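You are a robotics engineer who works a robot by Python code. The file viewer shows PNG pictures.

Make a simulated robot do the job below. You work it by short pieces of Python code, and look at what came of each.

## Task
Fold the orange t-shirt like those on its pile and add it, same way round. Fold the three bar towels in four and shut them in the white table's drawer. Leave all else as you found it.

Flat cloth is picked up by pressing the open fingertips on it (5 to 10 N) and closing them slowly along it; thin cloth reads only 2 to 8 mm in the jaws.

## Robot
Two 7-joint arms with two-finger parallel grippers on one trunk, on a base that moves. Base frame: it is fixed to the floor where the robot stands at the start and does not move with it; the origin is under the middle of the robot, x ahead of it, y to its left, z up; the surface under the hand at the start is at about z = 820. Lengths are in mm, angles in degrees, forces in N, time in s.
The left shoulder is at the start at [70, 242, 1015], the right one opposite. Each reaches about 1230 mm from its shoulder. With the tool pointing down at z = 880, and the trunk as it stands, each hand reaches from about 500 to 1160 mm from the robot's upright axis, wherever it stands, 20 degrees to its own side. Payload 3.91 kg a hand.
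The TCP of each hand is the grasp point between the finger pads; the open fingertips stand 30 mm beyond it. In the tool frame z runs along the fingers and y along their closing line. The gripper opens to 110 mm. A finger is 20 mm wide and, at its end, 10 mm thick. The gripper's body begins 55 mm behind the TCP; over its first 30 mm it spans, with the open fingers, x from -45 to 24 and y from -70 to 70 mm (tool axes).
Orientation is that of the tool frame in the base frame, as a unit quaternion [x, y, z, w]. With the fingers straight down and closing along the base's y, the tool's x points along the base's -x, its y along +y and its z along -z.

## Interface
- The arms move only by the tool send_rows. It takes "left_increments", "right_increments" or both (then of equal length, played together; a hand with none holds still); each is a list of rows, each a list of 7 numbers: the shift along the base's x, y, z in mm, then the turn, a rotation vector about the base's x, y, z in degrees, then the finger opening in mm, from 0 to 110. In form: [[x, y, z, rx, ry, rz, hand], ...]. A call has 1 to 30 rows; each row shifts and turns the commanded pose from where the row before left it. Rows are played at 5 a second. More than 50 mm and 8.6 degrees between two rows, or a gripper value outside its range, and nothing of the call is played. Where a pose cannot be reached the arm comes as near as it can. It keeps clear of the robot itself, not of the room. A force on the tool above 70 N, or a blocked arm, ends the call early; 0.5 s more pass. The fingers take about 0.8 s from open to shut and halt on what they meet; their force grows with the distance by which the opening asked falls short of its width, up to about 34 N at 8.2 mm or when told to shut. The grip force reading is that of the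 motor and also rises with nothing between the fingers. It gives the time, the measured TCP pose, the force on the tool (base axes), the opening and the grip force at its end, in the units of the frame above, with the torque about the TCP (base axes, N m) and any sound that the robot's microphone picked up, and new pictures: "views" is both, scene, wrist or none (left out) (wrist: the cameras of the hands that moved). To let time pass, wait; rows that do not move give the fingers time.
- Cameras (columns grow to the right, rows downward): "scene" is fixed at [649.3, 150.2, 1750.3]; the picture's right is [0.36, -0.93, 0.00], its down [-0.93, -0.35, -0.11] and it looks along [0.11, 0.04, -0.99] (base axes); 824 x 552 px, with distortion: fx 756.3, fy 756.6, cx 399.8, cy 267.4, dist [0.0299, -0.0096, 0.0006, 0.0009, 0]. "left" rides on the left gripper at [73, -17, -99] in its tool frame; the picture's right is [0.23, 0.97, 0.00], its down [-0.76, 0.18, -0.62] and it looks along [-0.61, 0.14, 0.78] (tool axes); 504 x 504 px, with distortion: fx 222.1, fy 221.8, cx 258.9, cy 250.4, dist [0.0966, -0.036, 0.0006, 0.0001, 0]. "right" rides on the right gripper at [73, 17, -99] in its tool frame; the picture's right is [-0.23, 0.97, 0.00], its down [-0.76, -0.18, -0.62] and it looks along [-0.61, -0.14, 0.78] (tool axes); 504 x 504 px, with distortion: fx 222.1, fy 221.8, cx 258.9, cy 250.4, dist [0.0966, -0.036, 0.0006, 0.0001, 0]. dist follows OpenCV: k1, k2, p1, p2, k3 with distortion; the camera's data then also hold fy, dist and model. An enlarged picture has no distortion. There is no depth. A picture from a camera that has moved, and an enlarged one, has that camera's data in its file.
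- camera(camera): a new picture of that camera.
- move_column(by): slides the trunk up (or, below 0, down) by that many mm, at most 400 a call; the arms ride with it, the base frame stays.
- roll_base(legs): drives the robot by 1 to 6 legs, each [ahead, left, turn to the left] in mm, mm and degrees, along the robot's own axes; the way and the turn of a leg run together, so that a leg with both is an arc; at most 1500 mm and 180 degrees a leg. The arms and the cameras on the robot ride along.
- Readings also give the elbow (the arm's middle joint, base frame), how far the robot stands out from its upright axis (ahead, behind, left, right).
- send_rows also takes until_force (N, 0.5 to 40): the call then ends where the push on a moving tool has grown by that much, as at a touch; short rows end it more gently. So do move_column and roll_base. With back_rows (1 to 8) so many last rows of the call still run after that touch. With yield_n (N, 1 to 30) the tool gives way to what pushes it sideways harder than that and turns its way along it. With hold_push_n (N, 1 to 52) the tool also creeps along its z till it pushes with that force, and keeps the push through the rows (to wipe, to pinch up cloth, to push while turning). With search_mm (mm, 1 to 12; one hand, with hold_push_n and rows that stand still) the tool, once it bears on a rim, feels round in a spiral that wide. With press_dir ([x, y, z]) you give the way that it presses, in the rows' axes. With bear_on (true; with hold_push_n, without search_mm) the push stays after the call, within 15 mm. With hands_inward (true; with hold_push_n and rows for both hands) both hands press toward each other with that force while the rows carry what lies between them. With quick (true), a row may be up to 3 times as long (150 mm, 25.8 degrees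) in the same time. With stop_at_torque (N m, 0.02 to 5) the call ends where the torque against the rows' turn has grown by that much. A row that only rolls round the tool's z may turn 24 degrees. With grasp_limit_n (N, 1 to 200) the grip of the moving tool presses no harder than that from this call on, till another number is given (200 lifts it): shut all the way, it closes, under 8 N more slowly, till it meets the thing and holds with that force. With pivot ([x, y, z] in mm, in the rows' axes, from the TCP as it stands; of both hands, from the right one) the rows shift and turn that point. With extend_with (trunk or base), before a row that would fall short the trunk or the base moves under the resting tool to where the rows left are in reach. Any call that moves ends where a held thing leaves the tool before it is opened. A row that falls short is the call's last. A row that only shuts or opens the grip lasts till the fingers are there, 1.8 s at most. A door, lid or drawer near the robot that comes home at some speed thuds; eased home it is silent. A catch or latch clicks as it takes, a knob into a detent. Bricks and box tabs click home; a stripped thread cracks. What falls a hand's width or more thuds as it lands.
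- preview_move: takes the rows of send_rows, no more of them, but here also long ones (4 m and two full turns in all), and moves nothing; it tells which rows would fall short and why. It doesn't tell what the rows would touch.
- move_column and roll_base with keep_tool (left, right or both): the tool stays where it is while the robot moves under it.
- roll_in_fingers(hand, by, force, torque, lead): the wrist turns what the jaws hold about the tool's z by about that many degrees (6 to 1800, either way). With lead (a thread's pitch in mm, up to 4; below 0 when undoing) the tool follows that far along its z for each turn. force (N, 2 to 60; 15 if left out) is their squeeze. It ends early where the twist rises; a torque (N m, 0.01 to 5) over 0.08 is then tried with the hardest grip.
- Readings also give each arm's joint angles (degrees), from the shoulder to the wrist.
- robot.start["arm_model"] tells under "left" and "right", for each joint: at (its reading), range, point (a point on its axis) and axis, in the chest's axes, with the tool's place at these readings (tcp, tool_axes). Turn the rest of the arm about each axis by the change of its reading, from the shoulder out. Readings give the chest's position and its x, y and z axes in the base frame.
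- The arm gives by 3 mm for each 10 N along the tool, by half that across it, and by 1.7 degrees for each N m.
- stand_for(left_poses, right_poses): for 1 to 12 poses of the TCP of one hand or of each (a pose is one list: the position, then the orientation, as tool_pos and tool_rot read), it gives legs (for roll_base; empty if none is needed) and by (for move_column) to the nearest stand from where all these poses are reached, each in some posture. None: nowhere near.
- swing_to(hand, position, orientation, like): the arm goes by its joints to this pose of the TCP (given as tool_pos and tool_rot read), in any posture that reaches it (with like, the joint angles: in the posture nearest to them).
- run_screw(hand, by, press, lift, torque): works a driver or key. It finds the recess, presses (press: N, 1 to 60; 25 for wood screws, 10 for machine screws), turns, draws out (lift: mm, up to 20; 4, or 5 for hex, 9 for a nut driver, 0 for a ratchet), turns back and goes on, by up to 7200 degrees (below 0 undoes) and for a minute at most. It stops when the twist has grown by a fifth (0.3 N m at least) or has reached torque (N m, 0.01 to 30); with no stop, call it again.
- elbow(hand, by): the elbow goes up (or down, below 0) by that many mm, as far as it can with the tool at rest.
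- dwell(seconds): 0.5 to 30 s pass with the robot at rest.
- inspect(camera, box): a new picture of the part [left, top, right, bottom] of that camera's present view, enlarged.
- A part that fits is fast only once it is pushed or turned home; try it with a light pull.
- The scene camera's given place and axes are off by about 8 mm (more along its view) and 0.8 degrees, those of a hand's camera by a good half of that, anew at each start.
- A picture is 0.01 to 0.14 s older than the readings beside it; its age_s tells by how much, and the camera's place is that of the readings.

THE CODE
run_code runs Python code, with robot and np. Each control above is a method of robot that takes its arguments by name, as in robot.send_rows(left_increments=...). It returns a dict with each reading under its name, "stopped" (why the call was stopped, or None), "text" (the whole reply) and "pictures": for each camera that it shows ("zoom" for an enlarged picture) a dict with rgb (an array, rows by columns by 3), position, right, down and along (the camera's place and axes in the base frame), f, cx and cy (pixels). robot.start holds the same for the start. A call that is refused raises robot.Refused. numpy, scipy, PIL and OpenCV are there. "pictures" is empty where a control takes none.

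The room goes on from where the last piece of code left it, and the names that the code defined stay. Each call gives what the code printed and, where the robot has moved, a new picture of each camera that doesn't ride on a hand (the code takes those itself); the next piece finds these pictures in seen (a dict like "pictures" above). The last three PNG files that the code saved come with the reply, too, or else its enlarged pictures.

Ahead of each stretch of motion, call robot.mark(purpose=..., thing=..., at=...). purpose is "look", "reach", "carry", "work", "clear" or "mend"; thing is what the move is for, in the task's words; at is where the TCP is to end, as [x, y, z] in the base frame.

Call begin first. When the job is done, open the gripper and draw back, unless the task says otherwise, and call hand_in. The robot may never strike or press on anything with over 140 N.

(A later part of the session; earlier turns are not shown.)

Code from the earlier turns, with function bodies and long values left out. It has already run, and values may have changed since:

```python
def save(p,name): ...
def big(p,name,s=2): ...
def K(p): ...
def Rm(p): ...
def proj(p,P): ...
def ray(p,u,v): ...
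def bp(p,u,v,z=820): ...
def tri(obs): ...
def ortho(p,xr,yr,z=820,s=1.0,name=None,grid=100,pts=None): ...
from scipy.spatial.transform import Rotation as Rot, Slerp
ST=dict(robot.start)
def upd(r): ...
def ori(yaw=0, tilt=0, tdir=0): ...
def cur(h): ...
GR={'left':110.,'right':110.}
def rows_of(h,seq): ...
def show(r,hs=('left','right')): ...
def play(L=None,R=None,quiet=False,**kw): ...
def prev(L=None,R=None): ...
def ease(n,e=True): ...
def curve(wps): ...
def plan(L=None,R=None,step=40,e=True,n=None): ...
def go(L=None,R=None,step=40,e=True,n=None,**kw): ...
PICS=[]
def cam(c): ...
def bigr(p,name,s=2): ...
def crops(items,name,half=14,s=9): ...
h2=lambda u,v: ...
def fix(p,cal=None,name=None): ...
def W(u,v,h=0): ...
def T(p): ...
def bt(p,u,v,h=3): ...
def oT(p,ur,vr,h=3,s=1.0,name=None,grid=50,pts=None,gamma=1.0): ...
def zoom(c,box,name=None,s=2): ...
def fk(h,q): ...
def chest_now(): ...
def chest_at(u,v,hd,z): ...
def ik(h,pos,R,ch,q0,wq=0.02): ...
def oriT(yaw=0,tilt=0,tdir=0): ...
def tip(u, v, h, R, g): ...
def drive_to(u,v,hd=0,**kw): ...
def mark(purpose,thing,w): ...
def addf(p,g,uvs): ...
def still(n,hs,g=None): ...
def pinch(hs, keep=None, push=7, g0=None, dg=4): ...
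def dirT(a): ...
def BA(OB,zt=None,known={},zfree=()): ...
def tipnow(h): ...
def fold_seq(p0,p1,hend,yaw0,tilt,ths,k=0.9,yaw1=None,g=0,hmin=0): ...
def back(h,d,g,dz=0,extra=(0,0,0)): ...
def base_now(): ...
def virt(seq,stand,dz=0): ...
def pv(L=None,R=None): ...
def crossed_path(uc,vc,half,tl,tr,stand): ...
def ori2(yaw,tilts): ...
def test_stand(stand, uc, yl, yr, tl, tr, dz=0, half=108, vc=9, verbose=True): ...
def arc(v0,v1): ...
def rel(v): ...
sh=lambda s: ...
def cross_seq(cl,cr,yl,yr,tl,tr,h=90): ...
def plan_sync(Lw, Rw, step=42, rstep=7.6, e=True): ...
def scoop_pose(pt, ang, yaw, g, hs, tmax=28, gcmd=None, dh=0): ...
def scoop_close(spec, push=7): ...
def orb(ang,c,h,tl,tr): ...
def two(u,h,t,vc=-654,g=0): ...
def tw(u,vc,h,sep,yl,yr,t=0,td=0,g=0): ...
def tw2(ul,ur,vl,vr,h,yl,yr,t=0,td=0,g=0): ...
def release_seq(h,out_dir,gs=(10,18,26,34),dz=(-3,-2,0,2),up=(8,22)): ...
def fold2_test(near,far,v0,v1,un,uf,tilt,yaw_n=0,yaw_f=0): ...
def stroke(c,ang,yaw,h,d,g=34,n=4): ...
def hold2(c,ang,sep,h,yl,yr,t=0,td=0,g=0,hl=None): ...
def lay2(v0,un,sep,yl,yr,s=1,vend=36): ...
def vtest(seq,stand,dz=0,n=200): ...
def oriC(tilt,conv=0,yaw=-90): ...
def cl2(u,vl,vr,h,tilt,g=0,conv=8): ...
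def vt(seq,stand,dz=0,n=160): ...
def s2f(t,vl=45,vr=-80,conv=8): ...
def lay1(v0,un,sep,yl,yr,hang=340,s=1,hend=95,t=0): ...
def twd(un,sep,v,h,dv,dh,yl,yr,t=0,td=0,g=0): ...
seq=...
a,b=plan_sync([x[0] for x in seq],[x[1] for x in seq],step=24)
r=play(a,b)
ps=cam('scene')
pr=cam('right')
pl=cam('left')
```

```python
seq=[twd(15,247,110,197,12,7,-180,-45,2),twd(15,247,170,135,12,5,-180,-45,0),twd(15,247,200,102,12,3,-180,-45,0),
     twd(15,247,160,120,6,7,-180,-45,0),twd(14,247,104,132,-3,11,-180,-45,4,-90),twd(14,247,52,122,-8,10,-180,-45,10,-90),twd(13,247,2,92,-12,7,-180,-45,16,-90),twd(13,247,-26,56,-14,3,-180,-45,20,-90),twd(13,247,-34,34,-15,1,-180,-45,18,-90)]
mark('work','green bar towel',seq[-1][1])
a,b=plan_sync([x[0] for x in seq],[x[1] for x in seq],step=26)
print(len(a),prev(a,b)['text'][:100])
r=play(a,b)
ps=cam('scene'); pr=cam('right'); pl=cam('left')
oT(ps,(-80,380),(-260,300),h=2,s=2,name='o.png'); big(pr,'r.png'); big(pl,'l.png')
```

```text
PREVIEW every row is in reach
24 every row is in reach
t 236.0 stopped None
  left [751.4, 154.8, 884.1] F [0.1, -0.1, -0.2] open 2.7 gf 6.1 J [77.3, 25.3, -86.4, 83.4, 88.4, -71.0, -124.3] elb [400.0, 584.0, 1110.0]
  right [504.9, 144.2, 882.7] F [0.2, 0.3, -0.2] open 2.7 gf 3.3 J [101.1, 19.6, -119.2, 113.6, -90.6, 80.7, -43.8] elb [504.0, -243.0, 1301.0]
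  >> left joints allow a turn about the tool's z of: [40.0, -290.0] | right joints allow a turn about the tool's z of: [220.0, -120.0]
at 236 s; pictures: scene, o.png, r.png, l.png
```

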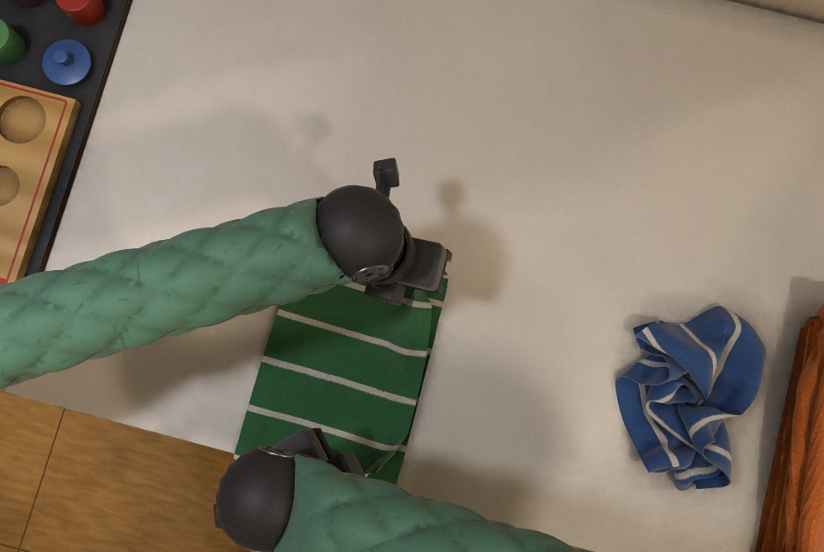

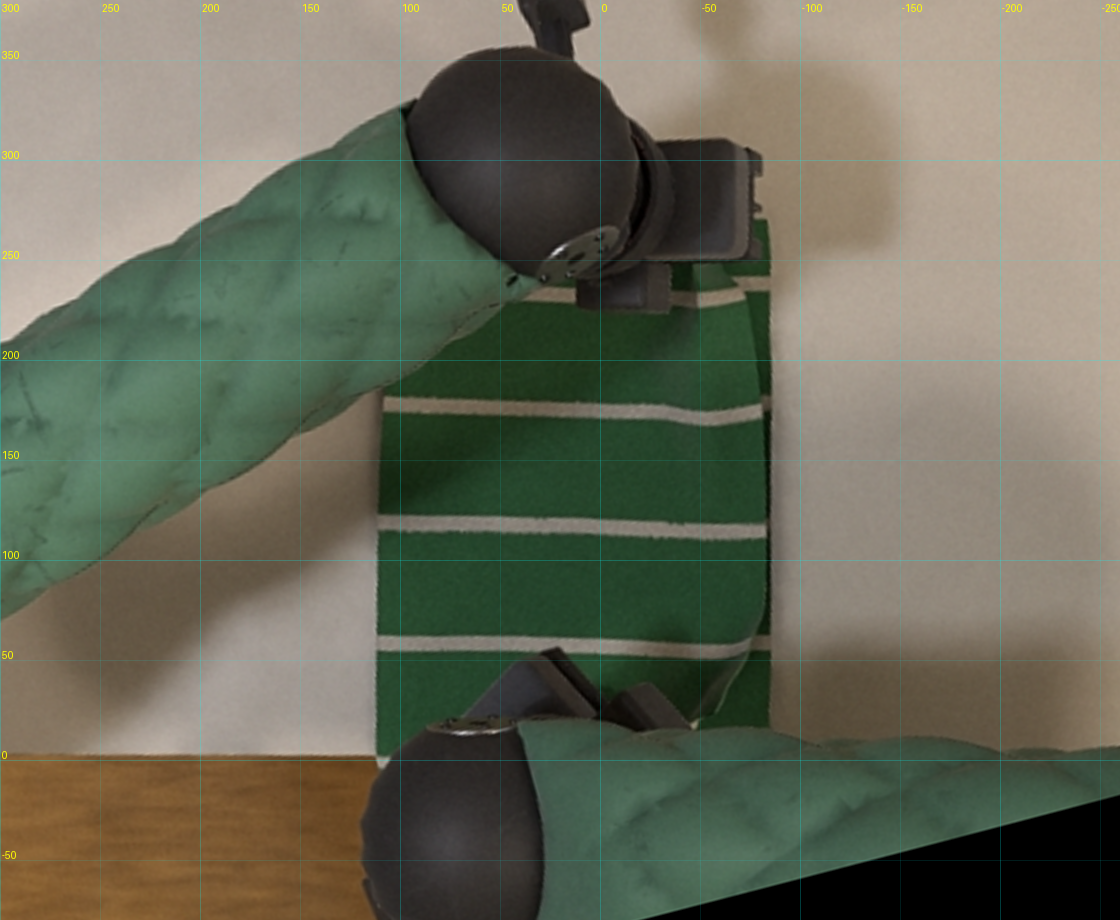

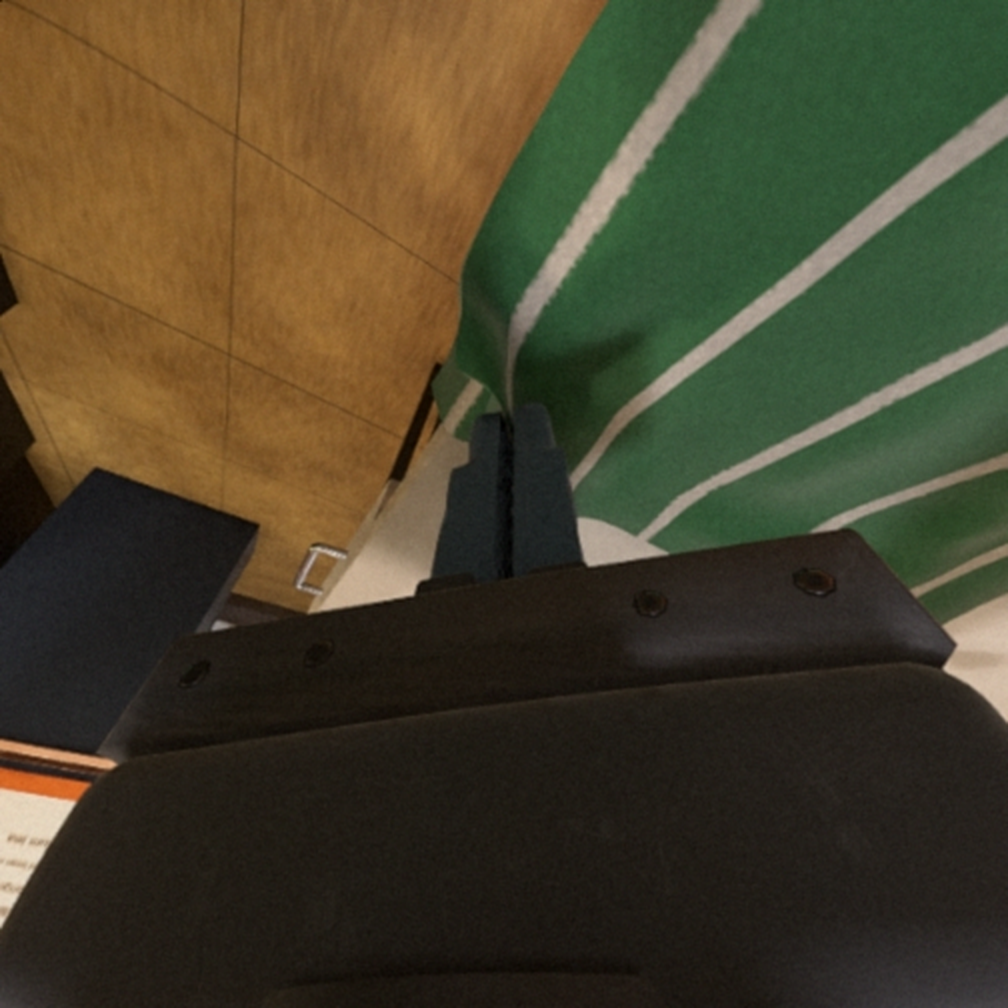

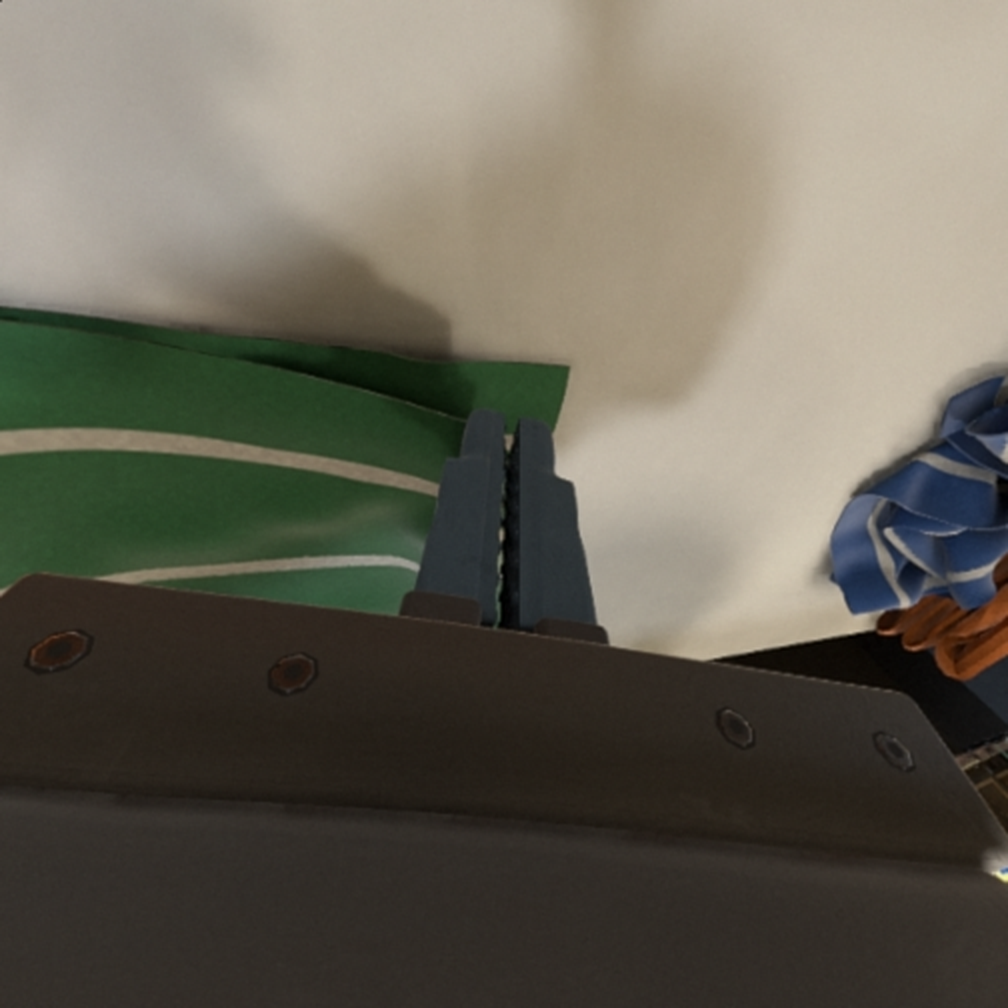

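```python
def unpinch(keep,gs=(12,17,22,27,32),push=5,g0=3):
    kw={}
    for h,d in keep.items():
        rows=[];gp=g0
        for g in gs:
            s=-np.array(d)*(g-gp)/2; rows.append([float(s[0]),float(s[1]),0,0,0,0,float(g)]); gp=g
        rows.append([0,0,0,0,0,0,float(gp)])
        kw[h+'_increments']=rows; GR[h]=gp
    r=robot.send_rows(**kw,hold_push_n=push); upd(r); return r
seq=[twd(15,250,-38,20,-15,0,-180,-45,10,-90),twd(17,250,-39,9,-15,0,-180,-45,0,-90)]
mark('work','green bar towel',seq[-1][1])
a,b=plan_sync([x[0] for x in seq],[x[1] for x in seq],step=10,rstep=5)
r=play(a,b,quiet=True)
r=robot.send_rows(**still(4,['left','right']),hold_push_n=5); upd(r); show(r)
print(tipnow('left'),tipnow('right'))
mark('clear','green bar towel',W(17,-39,100))
r=unpinch({'left':dirT(90),'right':dirT(45)}); show(r)
print(tipnow('left'),tipnow('right'))
ps=cam('scene'); pr=cam('right'); pl=cam('left')
oT(ps,(-80,380),(-260,300),h=2,s=2,name='o.png'); big(pr,'r.png'); big(pl,'l.png')
```

```text
t 239.5 stopped None
  left [760.1, 142.4, 853.0] F [1.4, -0.5, 4.3] open 2.7 gf 5.5 J [81.5, 17.9, -94.8, 77.4, 82.8, -80.9, -119.4] elb [433.0, 520.0, 1135.0]
  right [510.0, 131.1, 853.2] F [0.6, 0.9, 4.2] open 2.7 gf 3.3 J [96.5, 28.9, -116.8, 116.3, -96.1, 66.1, -47.5] elb [486.0, -327.0, 1254.0]
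  >> left joints allow a turn about the tool's z of: [50.0, -320.0] | right joints allow a turn about the tool's z of: [220.0, -120.0]
[266.8 -52.9   3. ] [ 16.6 -38.7   3.2]
t 241.3 stopped None
  left [762.1, 128.1, 853.0] F [-1.6, 1.3, 4.7] open 32.0 gf 0.0 J [81.3, 16.4, -94.6, 76.0, 83.1, -81.5, -119.1] elb [437.0, 507.0, 1133.0]
  right [501.9, 120.6, 852.2] F [2.0, 1.5, 4.0] open 31.6 gf 0.1 J [96.5, 30.1, -117.1, 117.9, -97.0, 66.0, -47.0] elb [482.0, -338.0, 1254.0]
  >> left joints allow a turn about the tool's z of: [50.0, -320.0] | right joints allow a turn about the tool's z of: [220.0, -120.0]
[267.  -67.2   3. ] [  7.6 -48.2   2.2]
at 241 s; pictures: scene, o.png, r.png, l.png
```

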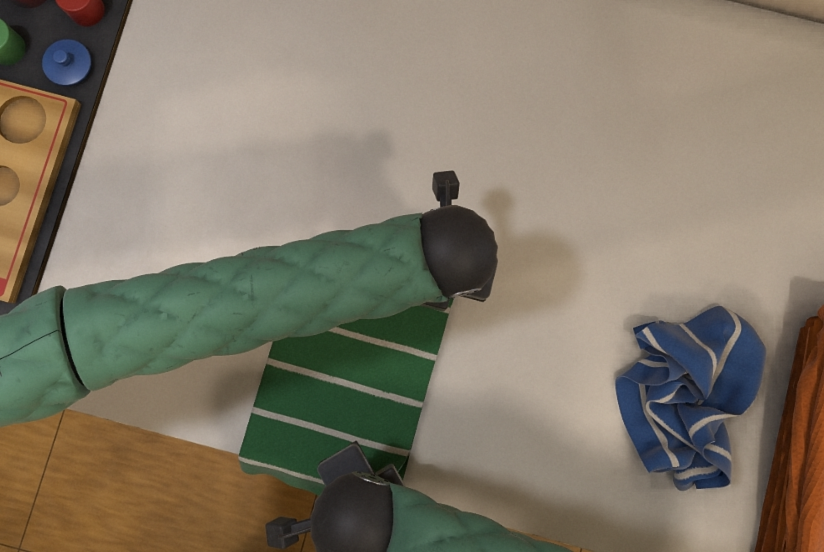

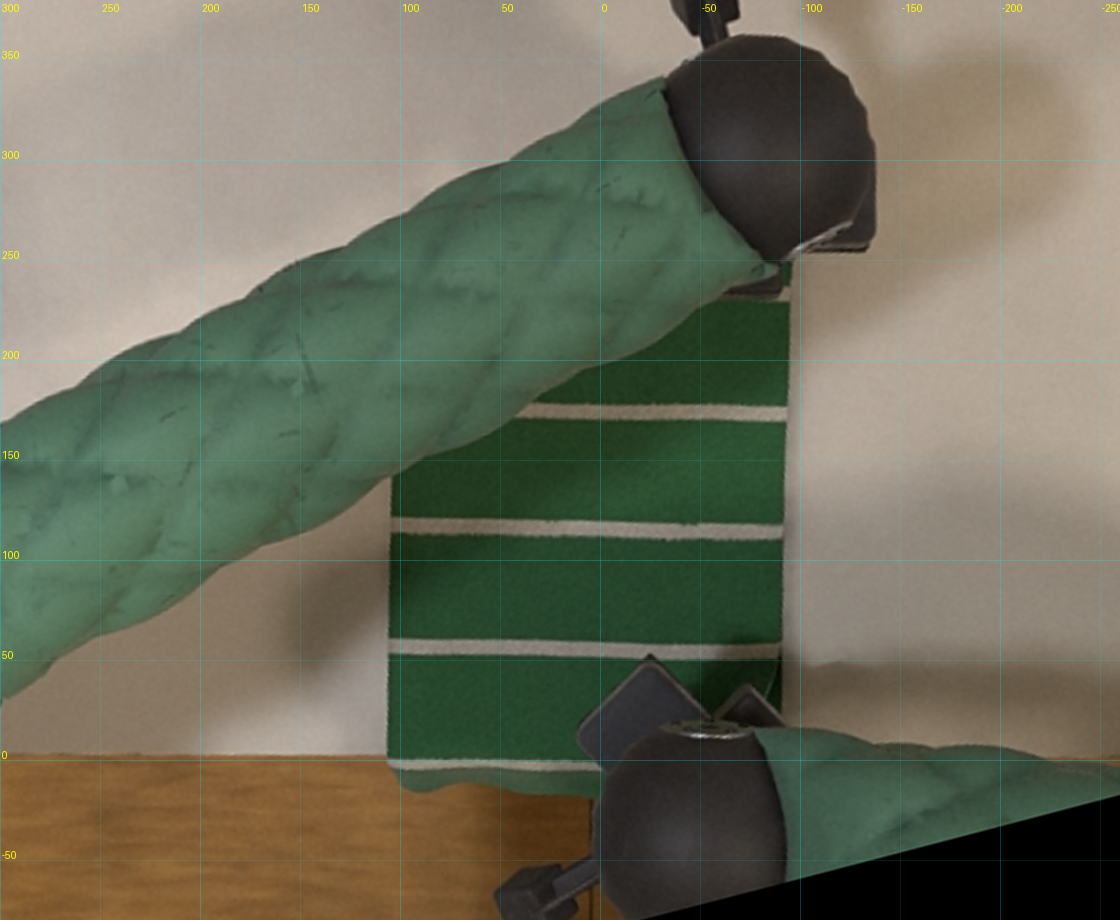

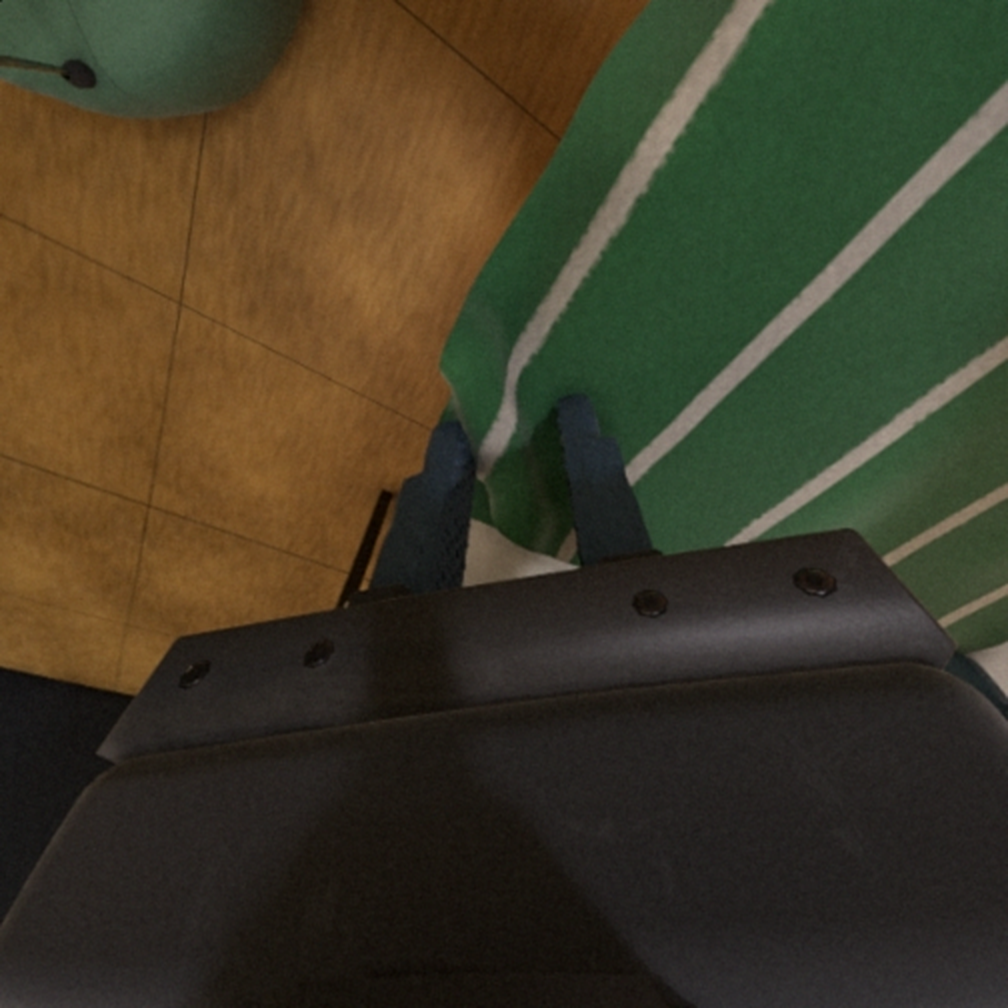

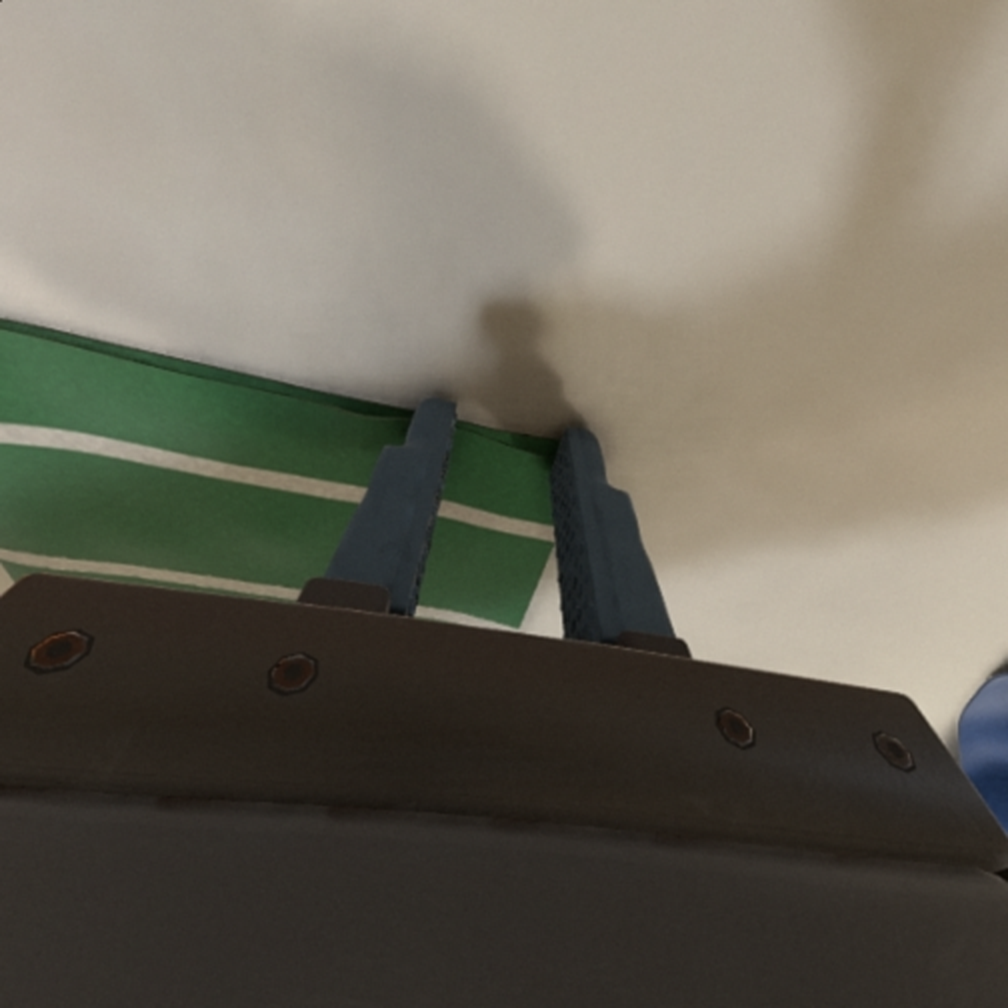

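```python
mark('clear','green bar towel',W(-40,-90,170))
Lw=[tip(267,-67,35,oriT(-180),34),tip(240,20,120,oriT(-150,10,0),40),tip(150,130,150,oriT(-120,25,0),46)]
Rw=[tip(6,-50,35,oriT(-45),34),tip(-15,-80,110,oriT(-45,5,0),40),tip(-30,-130,150,oriT(-45,10,0),46)]
a,b=plan_sync(Lw,Rw,step=40)
print(len(a),prev(a,b)['text'][:100])
r=play(a,b)
ps=cam('scene'); pr=cam('right'); pl=cam('left')
oT(ps,(-80,380),(-260,300),h=2,s=2,name='o.png'); big(pr,'r.png'); big(pl,'l.png')
def oriC2(h,tilt,conv=0):
    return oriT(-90 if h=='left' else 90,tilt,0)*Rot.from_euler('y',-conv,degrees=True)
ch=chest_at(*base_now(),ST['chest position'][2])
for tl,uu,hh in [(45,-60,120),(70,-70,30),(90,-50,-15),(110,-30,-35)]:
    w=tip(uu,-60,hh,oriC2('right',tl,0),46)
    out=ik('right',w[0],w[1],ch,np.array([40,38,-60,135,10,-90,-20.])); print(tl,np.round(out[0]),out[1])
    w=tip(uu,85,hh,oriC2('left',tl,0),46)
    out=ik('left',w[0],w[1],ch,np.array([40,38,-60,135,10,-90,-20.])); print(tl,np.round(out[0]),out[1])
```

```text
PREVIEW every row is in reach
12 every row is in reach
t 244.3 stopped None
  left [613.6, 311.5, 994.8] F [0.5, -0.2, 0.0] open 44.9 gf 0.1 J [85.5, 46.6, -89.9, 118.6, 60.9, -81.3, -45.7] elb [288.0, 743.0, 1187.0]
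  right [467.3, 35.8, 997.1] F [0.3, 0.2, -0.6] open 45.2 gf 0.0 J [109.1, 42.8, -114.8, 133.4, -98.5, 72.1, -44.5] elb [412.0, -445.0, 1341.0]
  >> left joints allow a turn about the tool's z of: [130.0, -250.0] | right joints allow a turn about the tool's z of: [220.0, -120.0]
45 [  45.   32.  -68.  143.   13. -113.  -14.] 0.014704648914413691
45 [  36.   35.  -56.  144.   13. -112.  -24.] 17.45747219710524
70 [ 29.  36. -78. 138. -33. -94. -14.] 0.008186882153601673
70 [ 27.  44. -75. 141. -32. -89. -12.] 0.00836090469088607
90 [ 29.  37. -86. 127. -58. -87.  -1.] 0.013484979959720193
90 [ 26.  44. -83. 129. -59. -83.   2.] 0.014292183713326434
110 [ 35.  35. -95. 115. -77. -92.  11.] 0.01592013939111058
110 [ 33.  42. -94. 117. -78. -90.  15.] 0.016528981136340666
at 244 s; pictures: scene, o.png, r.png, l.png
```

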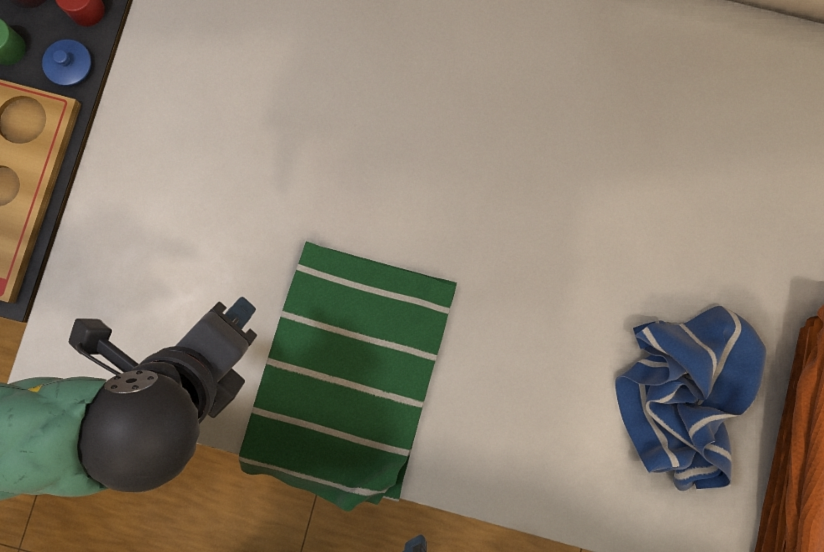

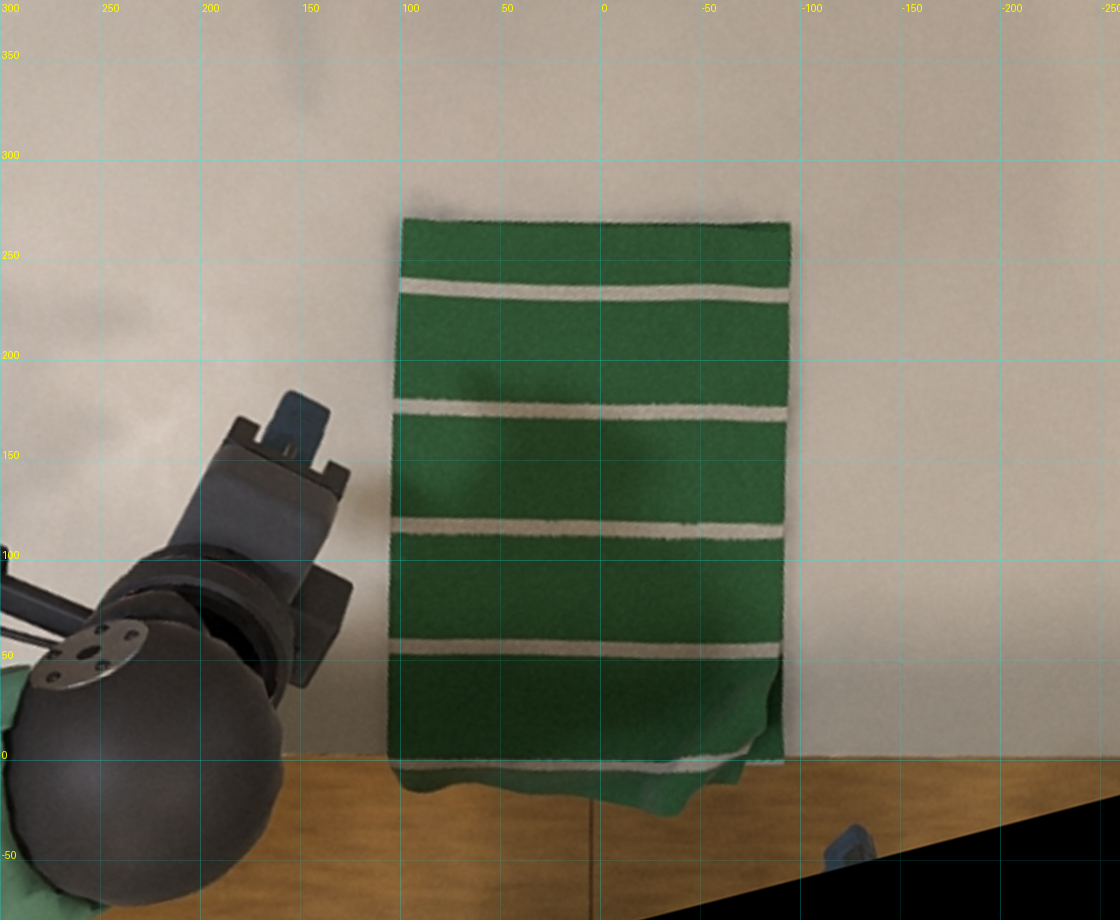

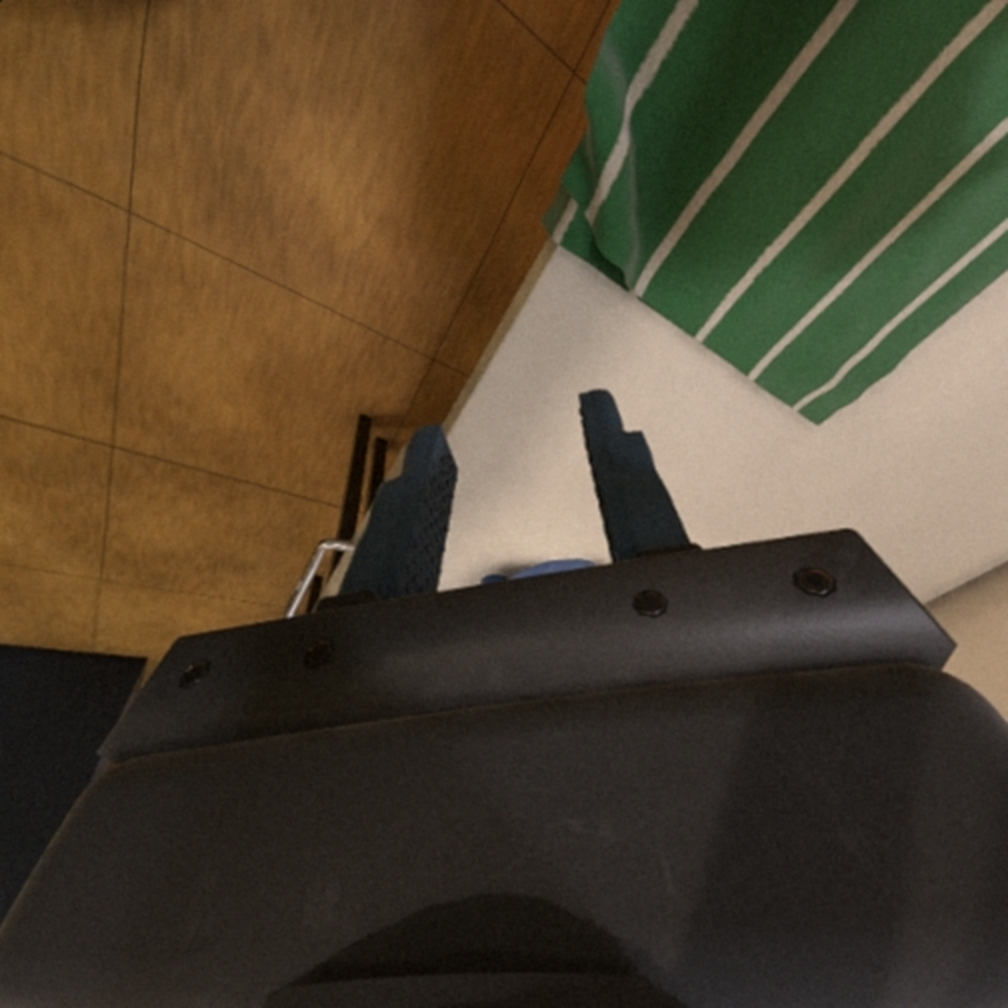

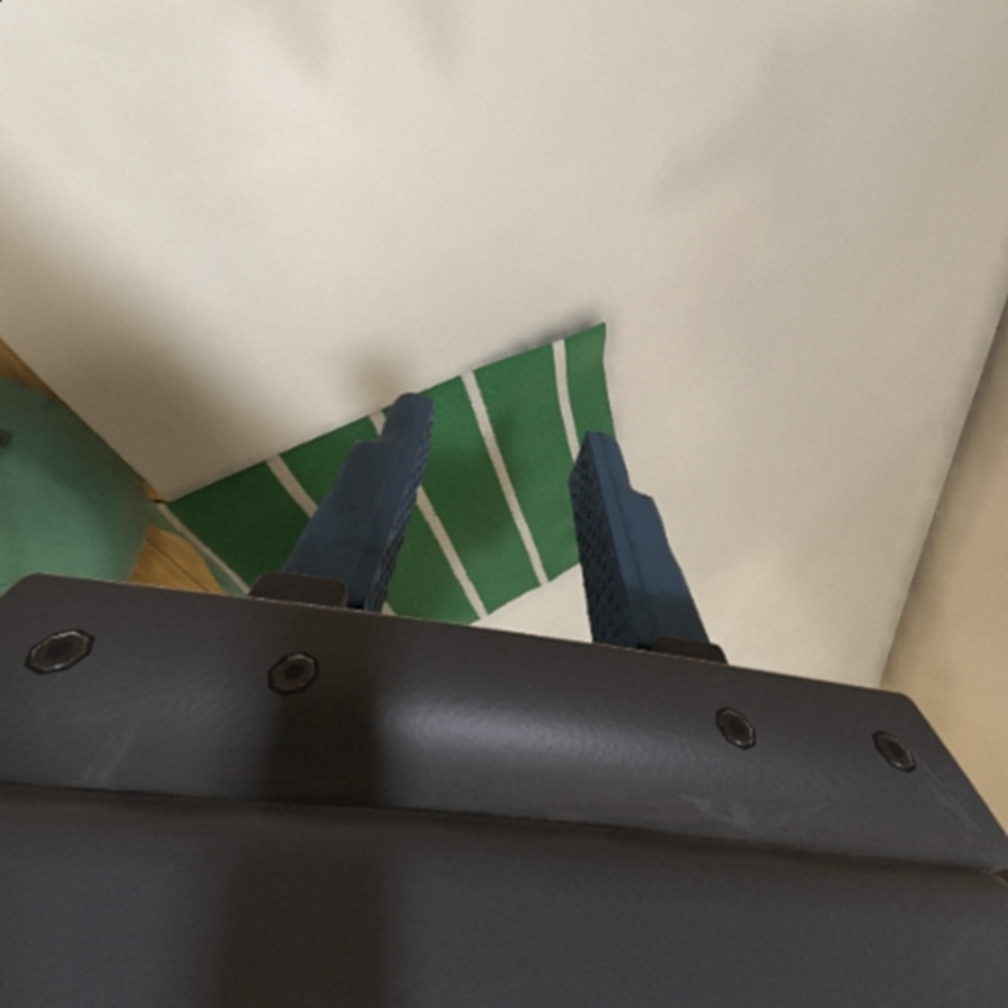

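```python
w=tip(-25,-130,105,oriC2('right',48,0),46)
out=ik('right',w[0],w[1],ch,np.array([45,36,-66,138,13,-105,-14.])); print(np.round(out[0]),out[1],np.round([T(p) for p in out[2]]))
mark('reach','green bar towel',w)
r=robot.swing_to(hand='right',position=[float(x) for x in w[0]],orientation=[float(x) for x in w[1].as_quat()],like=[float(x) for x in out[0]])
upd(r); show(r); print(tipnow('right'))
Lw=[tip(30,125,110,oriC2('left',45,0),46),tip(-45,105,40,oriC2('left',72,4),50),tip(-52,95,-8,oriC2('left',92,6),56)]
Rw=[tip(-35,-110,80,oriC2('right',58,0),46),tip(-52,-85,30,oriC2('right',76,4),50),tip(-52,-70,-8,oriC2('right',92,6),56)]
a,b=plan_sync(Lw,Rw,step=40)
print(len(a),prev(a,b)['text'][:600])
print(np.round(Rot.from_euler('z',-5.85,degrees=True).apply(Lw[-1][1].as_matrix().T),2),np.round(Rot.from_euler('z',-5.85,degrees=True).apply(Rw[-1][1].as_matrix().T),2))
```

```text
[  43.   44.  -66.  143.   13. -101.  -16.] 0.004722207207985388 [[-539. -173.  399.]
 [-539. -259.  399.]
 [-457. -371.  314.]
 [-240. -607.  109.]
 [-201. -451.  144.]
 [-189. -130.  252.]
 [-148. -130.  215.]]
t 249.5 stopped None
  left [613.1, 311.5, 995.1] F [0.2, -0.3, 0.2] open 44.9 gf 0.1 J [85.6, 46.6, -89.9, 118.6, 61.1, -81.3, -45.7] elb [288.0, 743.0, 1187.0]
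  right [455.5, 34.6, 945.1] F [0.2, -0.2, -0.1] open 45.2 gf 0.1 J [51.8, 45.3, -73.6, 144.1, 15.0, -100.2, -9.4] elb [337.0, -470.0, 975.0]
[ -25.  -129.3  105. ]
PREVIEW every row is in reach
13 every row is in reach
[[ 0.1  1.   0. ]
 [-0.  -0.   1. ]
 [ 1.  -0.1  0. ]] [[ 0.1 -1.   0. ]
 [ 0.   0.  -1. ]
 [ 1.   0.1  0. ]]
at 249 s; pictures: scene
```

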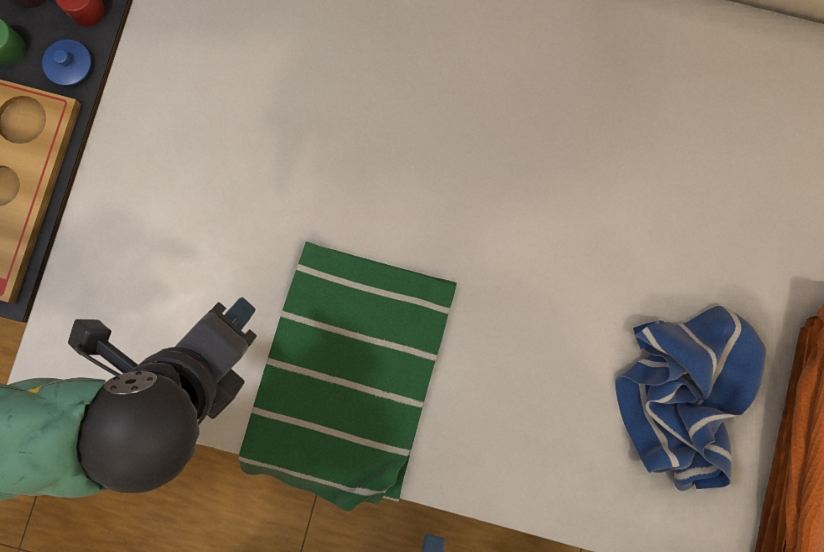

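```python
print(type(PICS),len(PICS))
for i in range(len(PICS)-26,len(PICS)):
    p=PICS[i] if isinstance(PICS,list) else None
    if p is None: break
    q=p if isinstance(p,dict) else p[-1]
    print(i,[k for k in (p if isinstance(p,tuple) else []) if not isinstance(k,dict)],q.get('name'),q['rgb'].shape,np.round(T(np.array(q['position']))))
```

```text
<class 'list'> 106
80 [] left (504, 504, 3) [478. 128. 546.]
81 [] right (504, 504, 3) [119. 171. 530.]
82 [] scene (552, 824, 3) [157. -34. 930.]
83 [] right (504, 504, 3) [-62. -43. 530.]
84 [] left (504, 504, 3) [297. -88. 546.]
85 [] scene (552, 824, 3) [157. -34. 930.]
86 [] right (504, 504, 3) [-33. 236. 221.]
87 [] left (504, 504, 3) [327. 192. 230.]
88 [] scene (552, 824, 3) [157. -34. 930.]
89 [] right (504, 504, 3) [-35. 338. 206.]
90 [] left (504, 504, 3) [326. 292. 216.]
91 [] scene (552, 824, 3) [157. -34. 930.]
92 [] right (504, 504, 3) [-33. -98. 488.]
93 [] left (504, 504, 3) [ 328. -143.  512.]
94 [] scene (552, 824, 3) [157. -34. 930.]
95 [] right (504, 504, 3) [-35.  98. 398.]
96 [] left (504, 504, 3) [326.  63. 415.]
97 [] scene (552, 824, 3) [157. -34. 930.]
98 [] right (504, 504, 3) [-28.  65. 137.]
99 [] left (504, 504, 3) [331.   7. 154.]
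100 [] scene (552, 824, 3) [157. -34. 930.]
101 [] right (504, 504, 3) [-33.  14. 132.]
102 [] left (504, 504, 3) [340. -51. 133.]
103 [] scene (552, 824, 3) [157. -34. 930.]
104 [] right (504, 504, 3) [-92. -66. 268.]
105 [] left (504, 504, 3) [115. 202. 275.]
at 249 s; pictures: none, as the robot has not moved
```

```python
r=tri([(fix(PICS[83]),*h2(177,609)),(fix(PICS[92]),*h2(192,606)),(fix(PICS[95]),*h2(165,645)),(fix(PICS[98]),*h2(257,525)),(fix(PICS[104]),*h2(145,657))]); print('black',T(r[0]),r[1])
r=tri([(fix(PICS[81]),*h2(118,627)),(fix(PICS[98]),*h2(257,525))]); print('black',T(r[0]),r[1])
print('black2',np.round(bt(PICS[98],*h2(97,469),h=T(r[0])[2])))
r=tri([(fix(PICS[80]),*h2(127,552)),(fix(PICS[84]),*h2(45,500)),(fix(PICS[93]),*h2(34,470)),(fix(PICS[96]),*h2(82,503))]); print('wall',T(r[0]),r[1])
```

```text
black [ -283.3 -2190.3  -789.8] [10.539895355478953, 9.171199645456591, 27.263579297783068, 4.3327704678650605, 5.82158772170738]
black [ -279.  -2211.   -798.8] [2.4692528367716338, 2.4692528367718256]
black2 [ -889. -2212.  -799.]
wall [-797.8 1207.7 -826.3] [1.4413225244288703, 1.4571231355959868, 3.4000727994984357, 2.270877435405306]
at 249 s; pictures: none, as the robot has not moved
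```

```python
mark('reach','green bar towel',Lw[-1])
r=play(a,b)
ps=cam('scene'); pr=cam('right'); pl=cam('left')
big(pr,'r.png'); big(pl,'l.png'); print(tipnow('left'),tipnow('right'))
```

```text
t 253.2 stopped None
  left [398.6, 256.7, 812.0] F [-0.1, -0.2, 0.1] open 55.8 gf 0.1 J [53.5, 45.8, -113.0, 131.1, -55.0, -93.2, 14.7] elb [205.0, 731.0, 968.0]
  right [415.5, 85.9, 810.9] F [-0.2, -0.1, -0.3] open 54.2 gf 0.1 J [39.5, 41.5, -97.3, 129.1, -58.0, -86.9, 5.5] elb [279.0, -446.0, 884.0]
  >> left joints allow a turn about the tool's z of: [210.0, -170.0] | right joints allow a turn about the tool's z of: [220.0, -200.0]
[-51.5  94.3  -7.1] [-52.1 -70.9  -8.1]
at 253 s; pictures: scene, r.png, l.png
```

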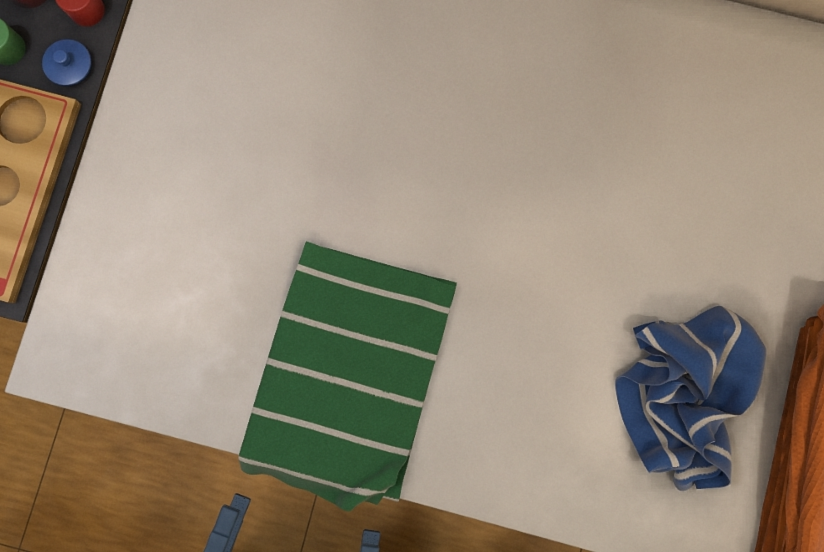

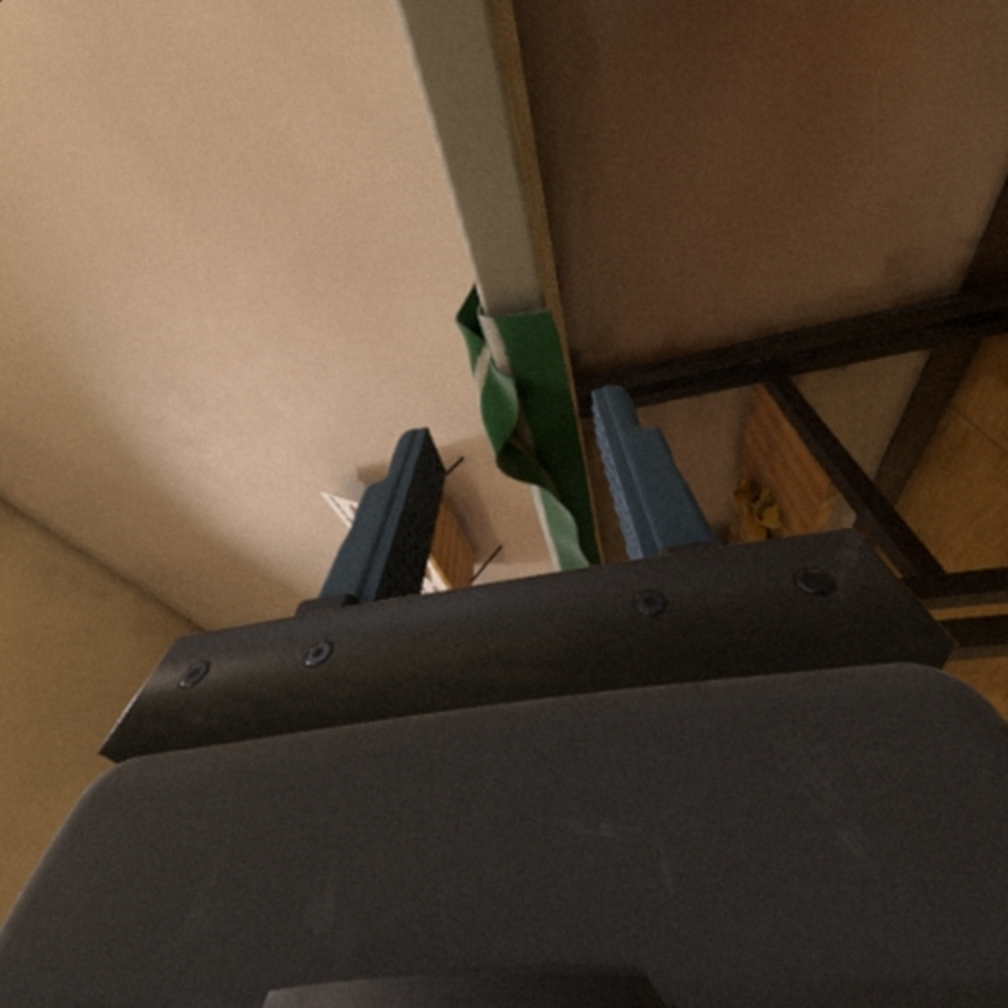

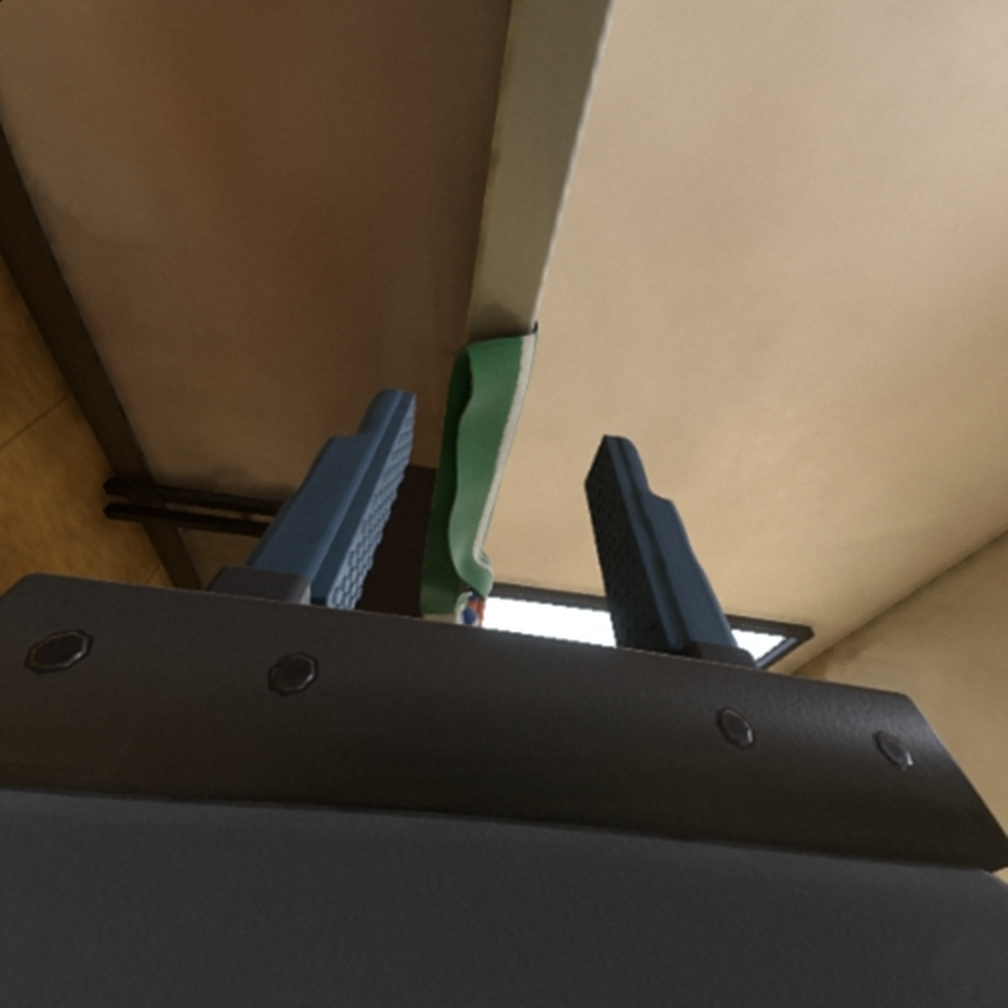

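```python
zr=zoom('right',[195,130,345,295],'zr.png'); zl=zoom('left',[170,150,330,320],'zl.png')
def bu(p,x,y,u):
    # back-project onto the upright plane u=const
    a=np.array(bt(p,x,y,h=0.)); b=np.array(bt(p,x,y,h=10.)); 
    d=b-a; return a+d*(u-a[0])/d[0]
for nm,p,pts in [('R',pr,[(440,150),(520,150),(480,300),(545,300),(551,310),(494,317),(588,565)]),('L',pl,[(573,150),(490,150),(538,320),(468,335),(468,347),(452,365),(445,400),(420,612)])]:
    for px in pts: print(nm,px,[np.round(bu(p,*h2(*px),u),1) for u in (2,-4)])
```

```text
R (440, 150) [array([   2. , -140.2,   -1.6]), array([  -4. , -140.9,   -2.5])]
R (520, 150) [array([   2. , -134.6,  -25.6]), array([  -4. , -135.5,  -25.8])]
R (480, 300) [array([  2. , -95.2,  -0.6]), array([ -4. , -97.4,  -1.7])]
R (545, 300) [array([  2. , -89.5, -25.1]), array([ -4. , -91.9, -25.3])]
R (551, 310) [array([  2. , -85.2, -26.7]), array([ -4. , -87.8, -26.8])]
R (494, 317) [array([  2. , -87.8,  -4.2]), array([ -4. , -90.2,  -5.1])]
R (588, 565) [array([  2. ,  87.5, -21.1]), array([ -4. ,  79.1, -21.4])]
L (573, 150) [array([  2. , 158.6,   0.2]), array([ -4. , 159.2,  -0.5])]
L (490, 150) [array([  2. , 153.4, -23. ]), array([ -4. , 154.2, -22.9])]
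L (538, 320) [array([  2. , 110.4,   2.5]), array([ -4. , 112.8,   1.7])]
L (468, 335) [array([  2. ,  99.1, -21.9]), array([ -4. , 101.9, -21.8])]
L (468, 347) [array([  2. ,  94.4, -21.3]), array([ -4. ,  97.4, -21.2])]
L (452, 365) [array([  2. ,  85.6, -26.4]), array([ -4. ,  88.9, -26.2])]
L (445, 400) [array([  2. ,  69.1, -27.5]), array([ -4. ,  73. , -27.2])]
L (420, 612) [array([   2. , -102.1,  -26. ]), array([ -4. , -92. , -25.7])]
at 253 s; pictures: zr.png, zl.png
```

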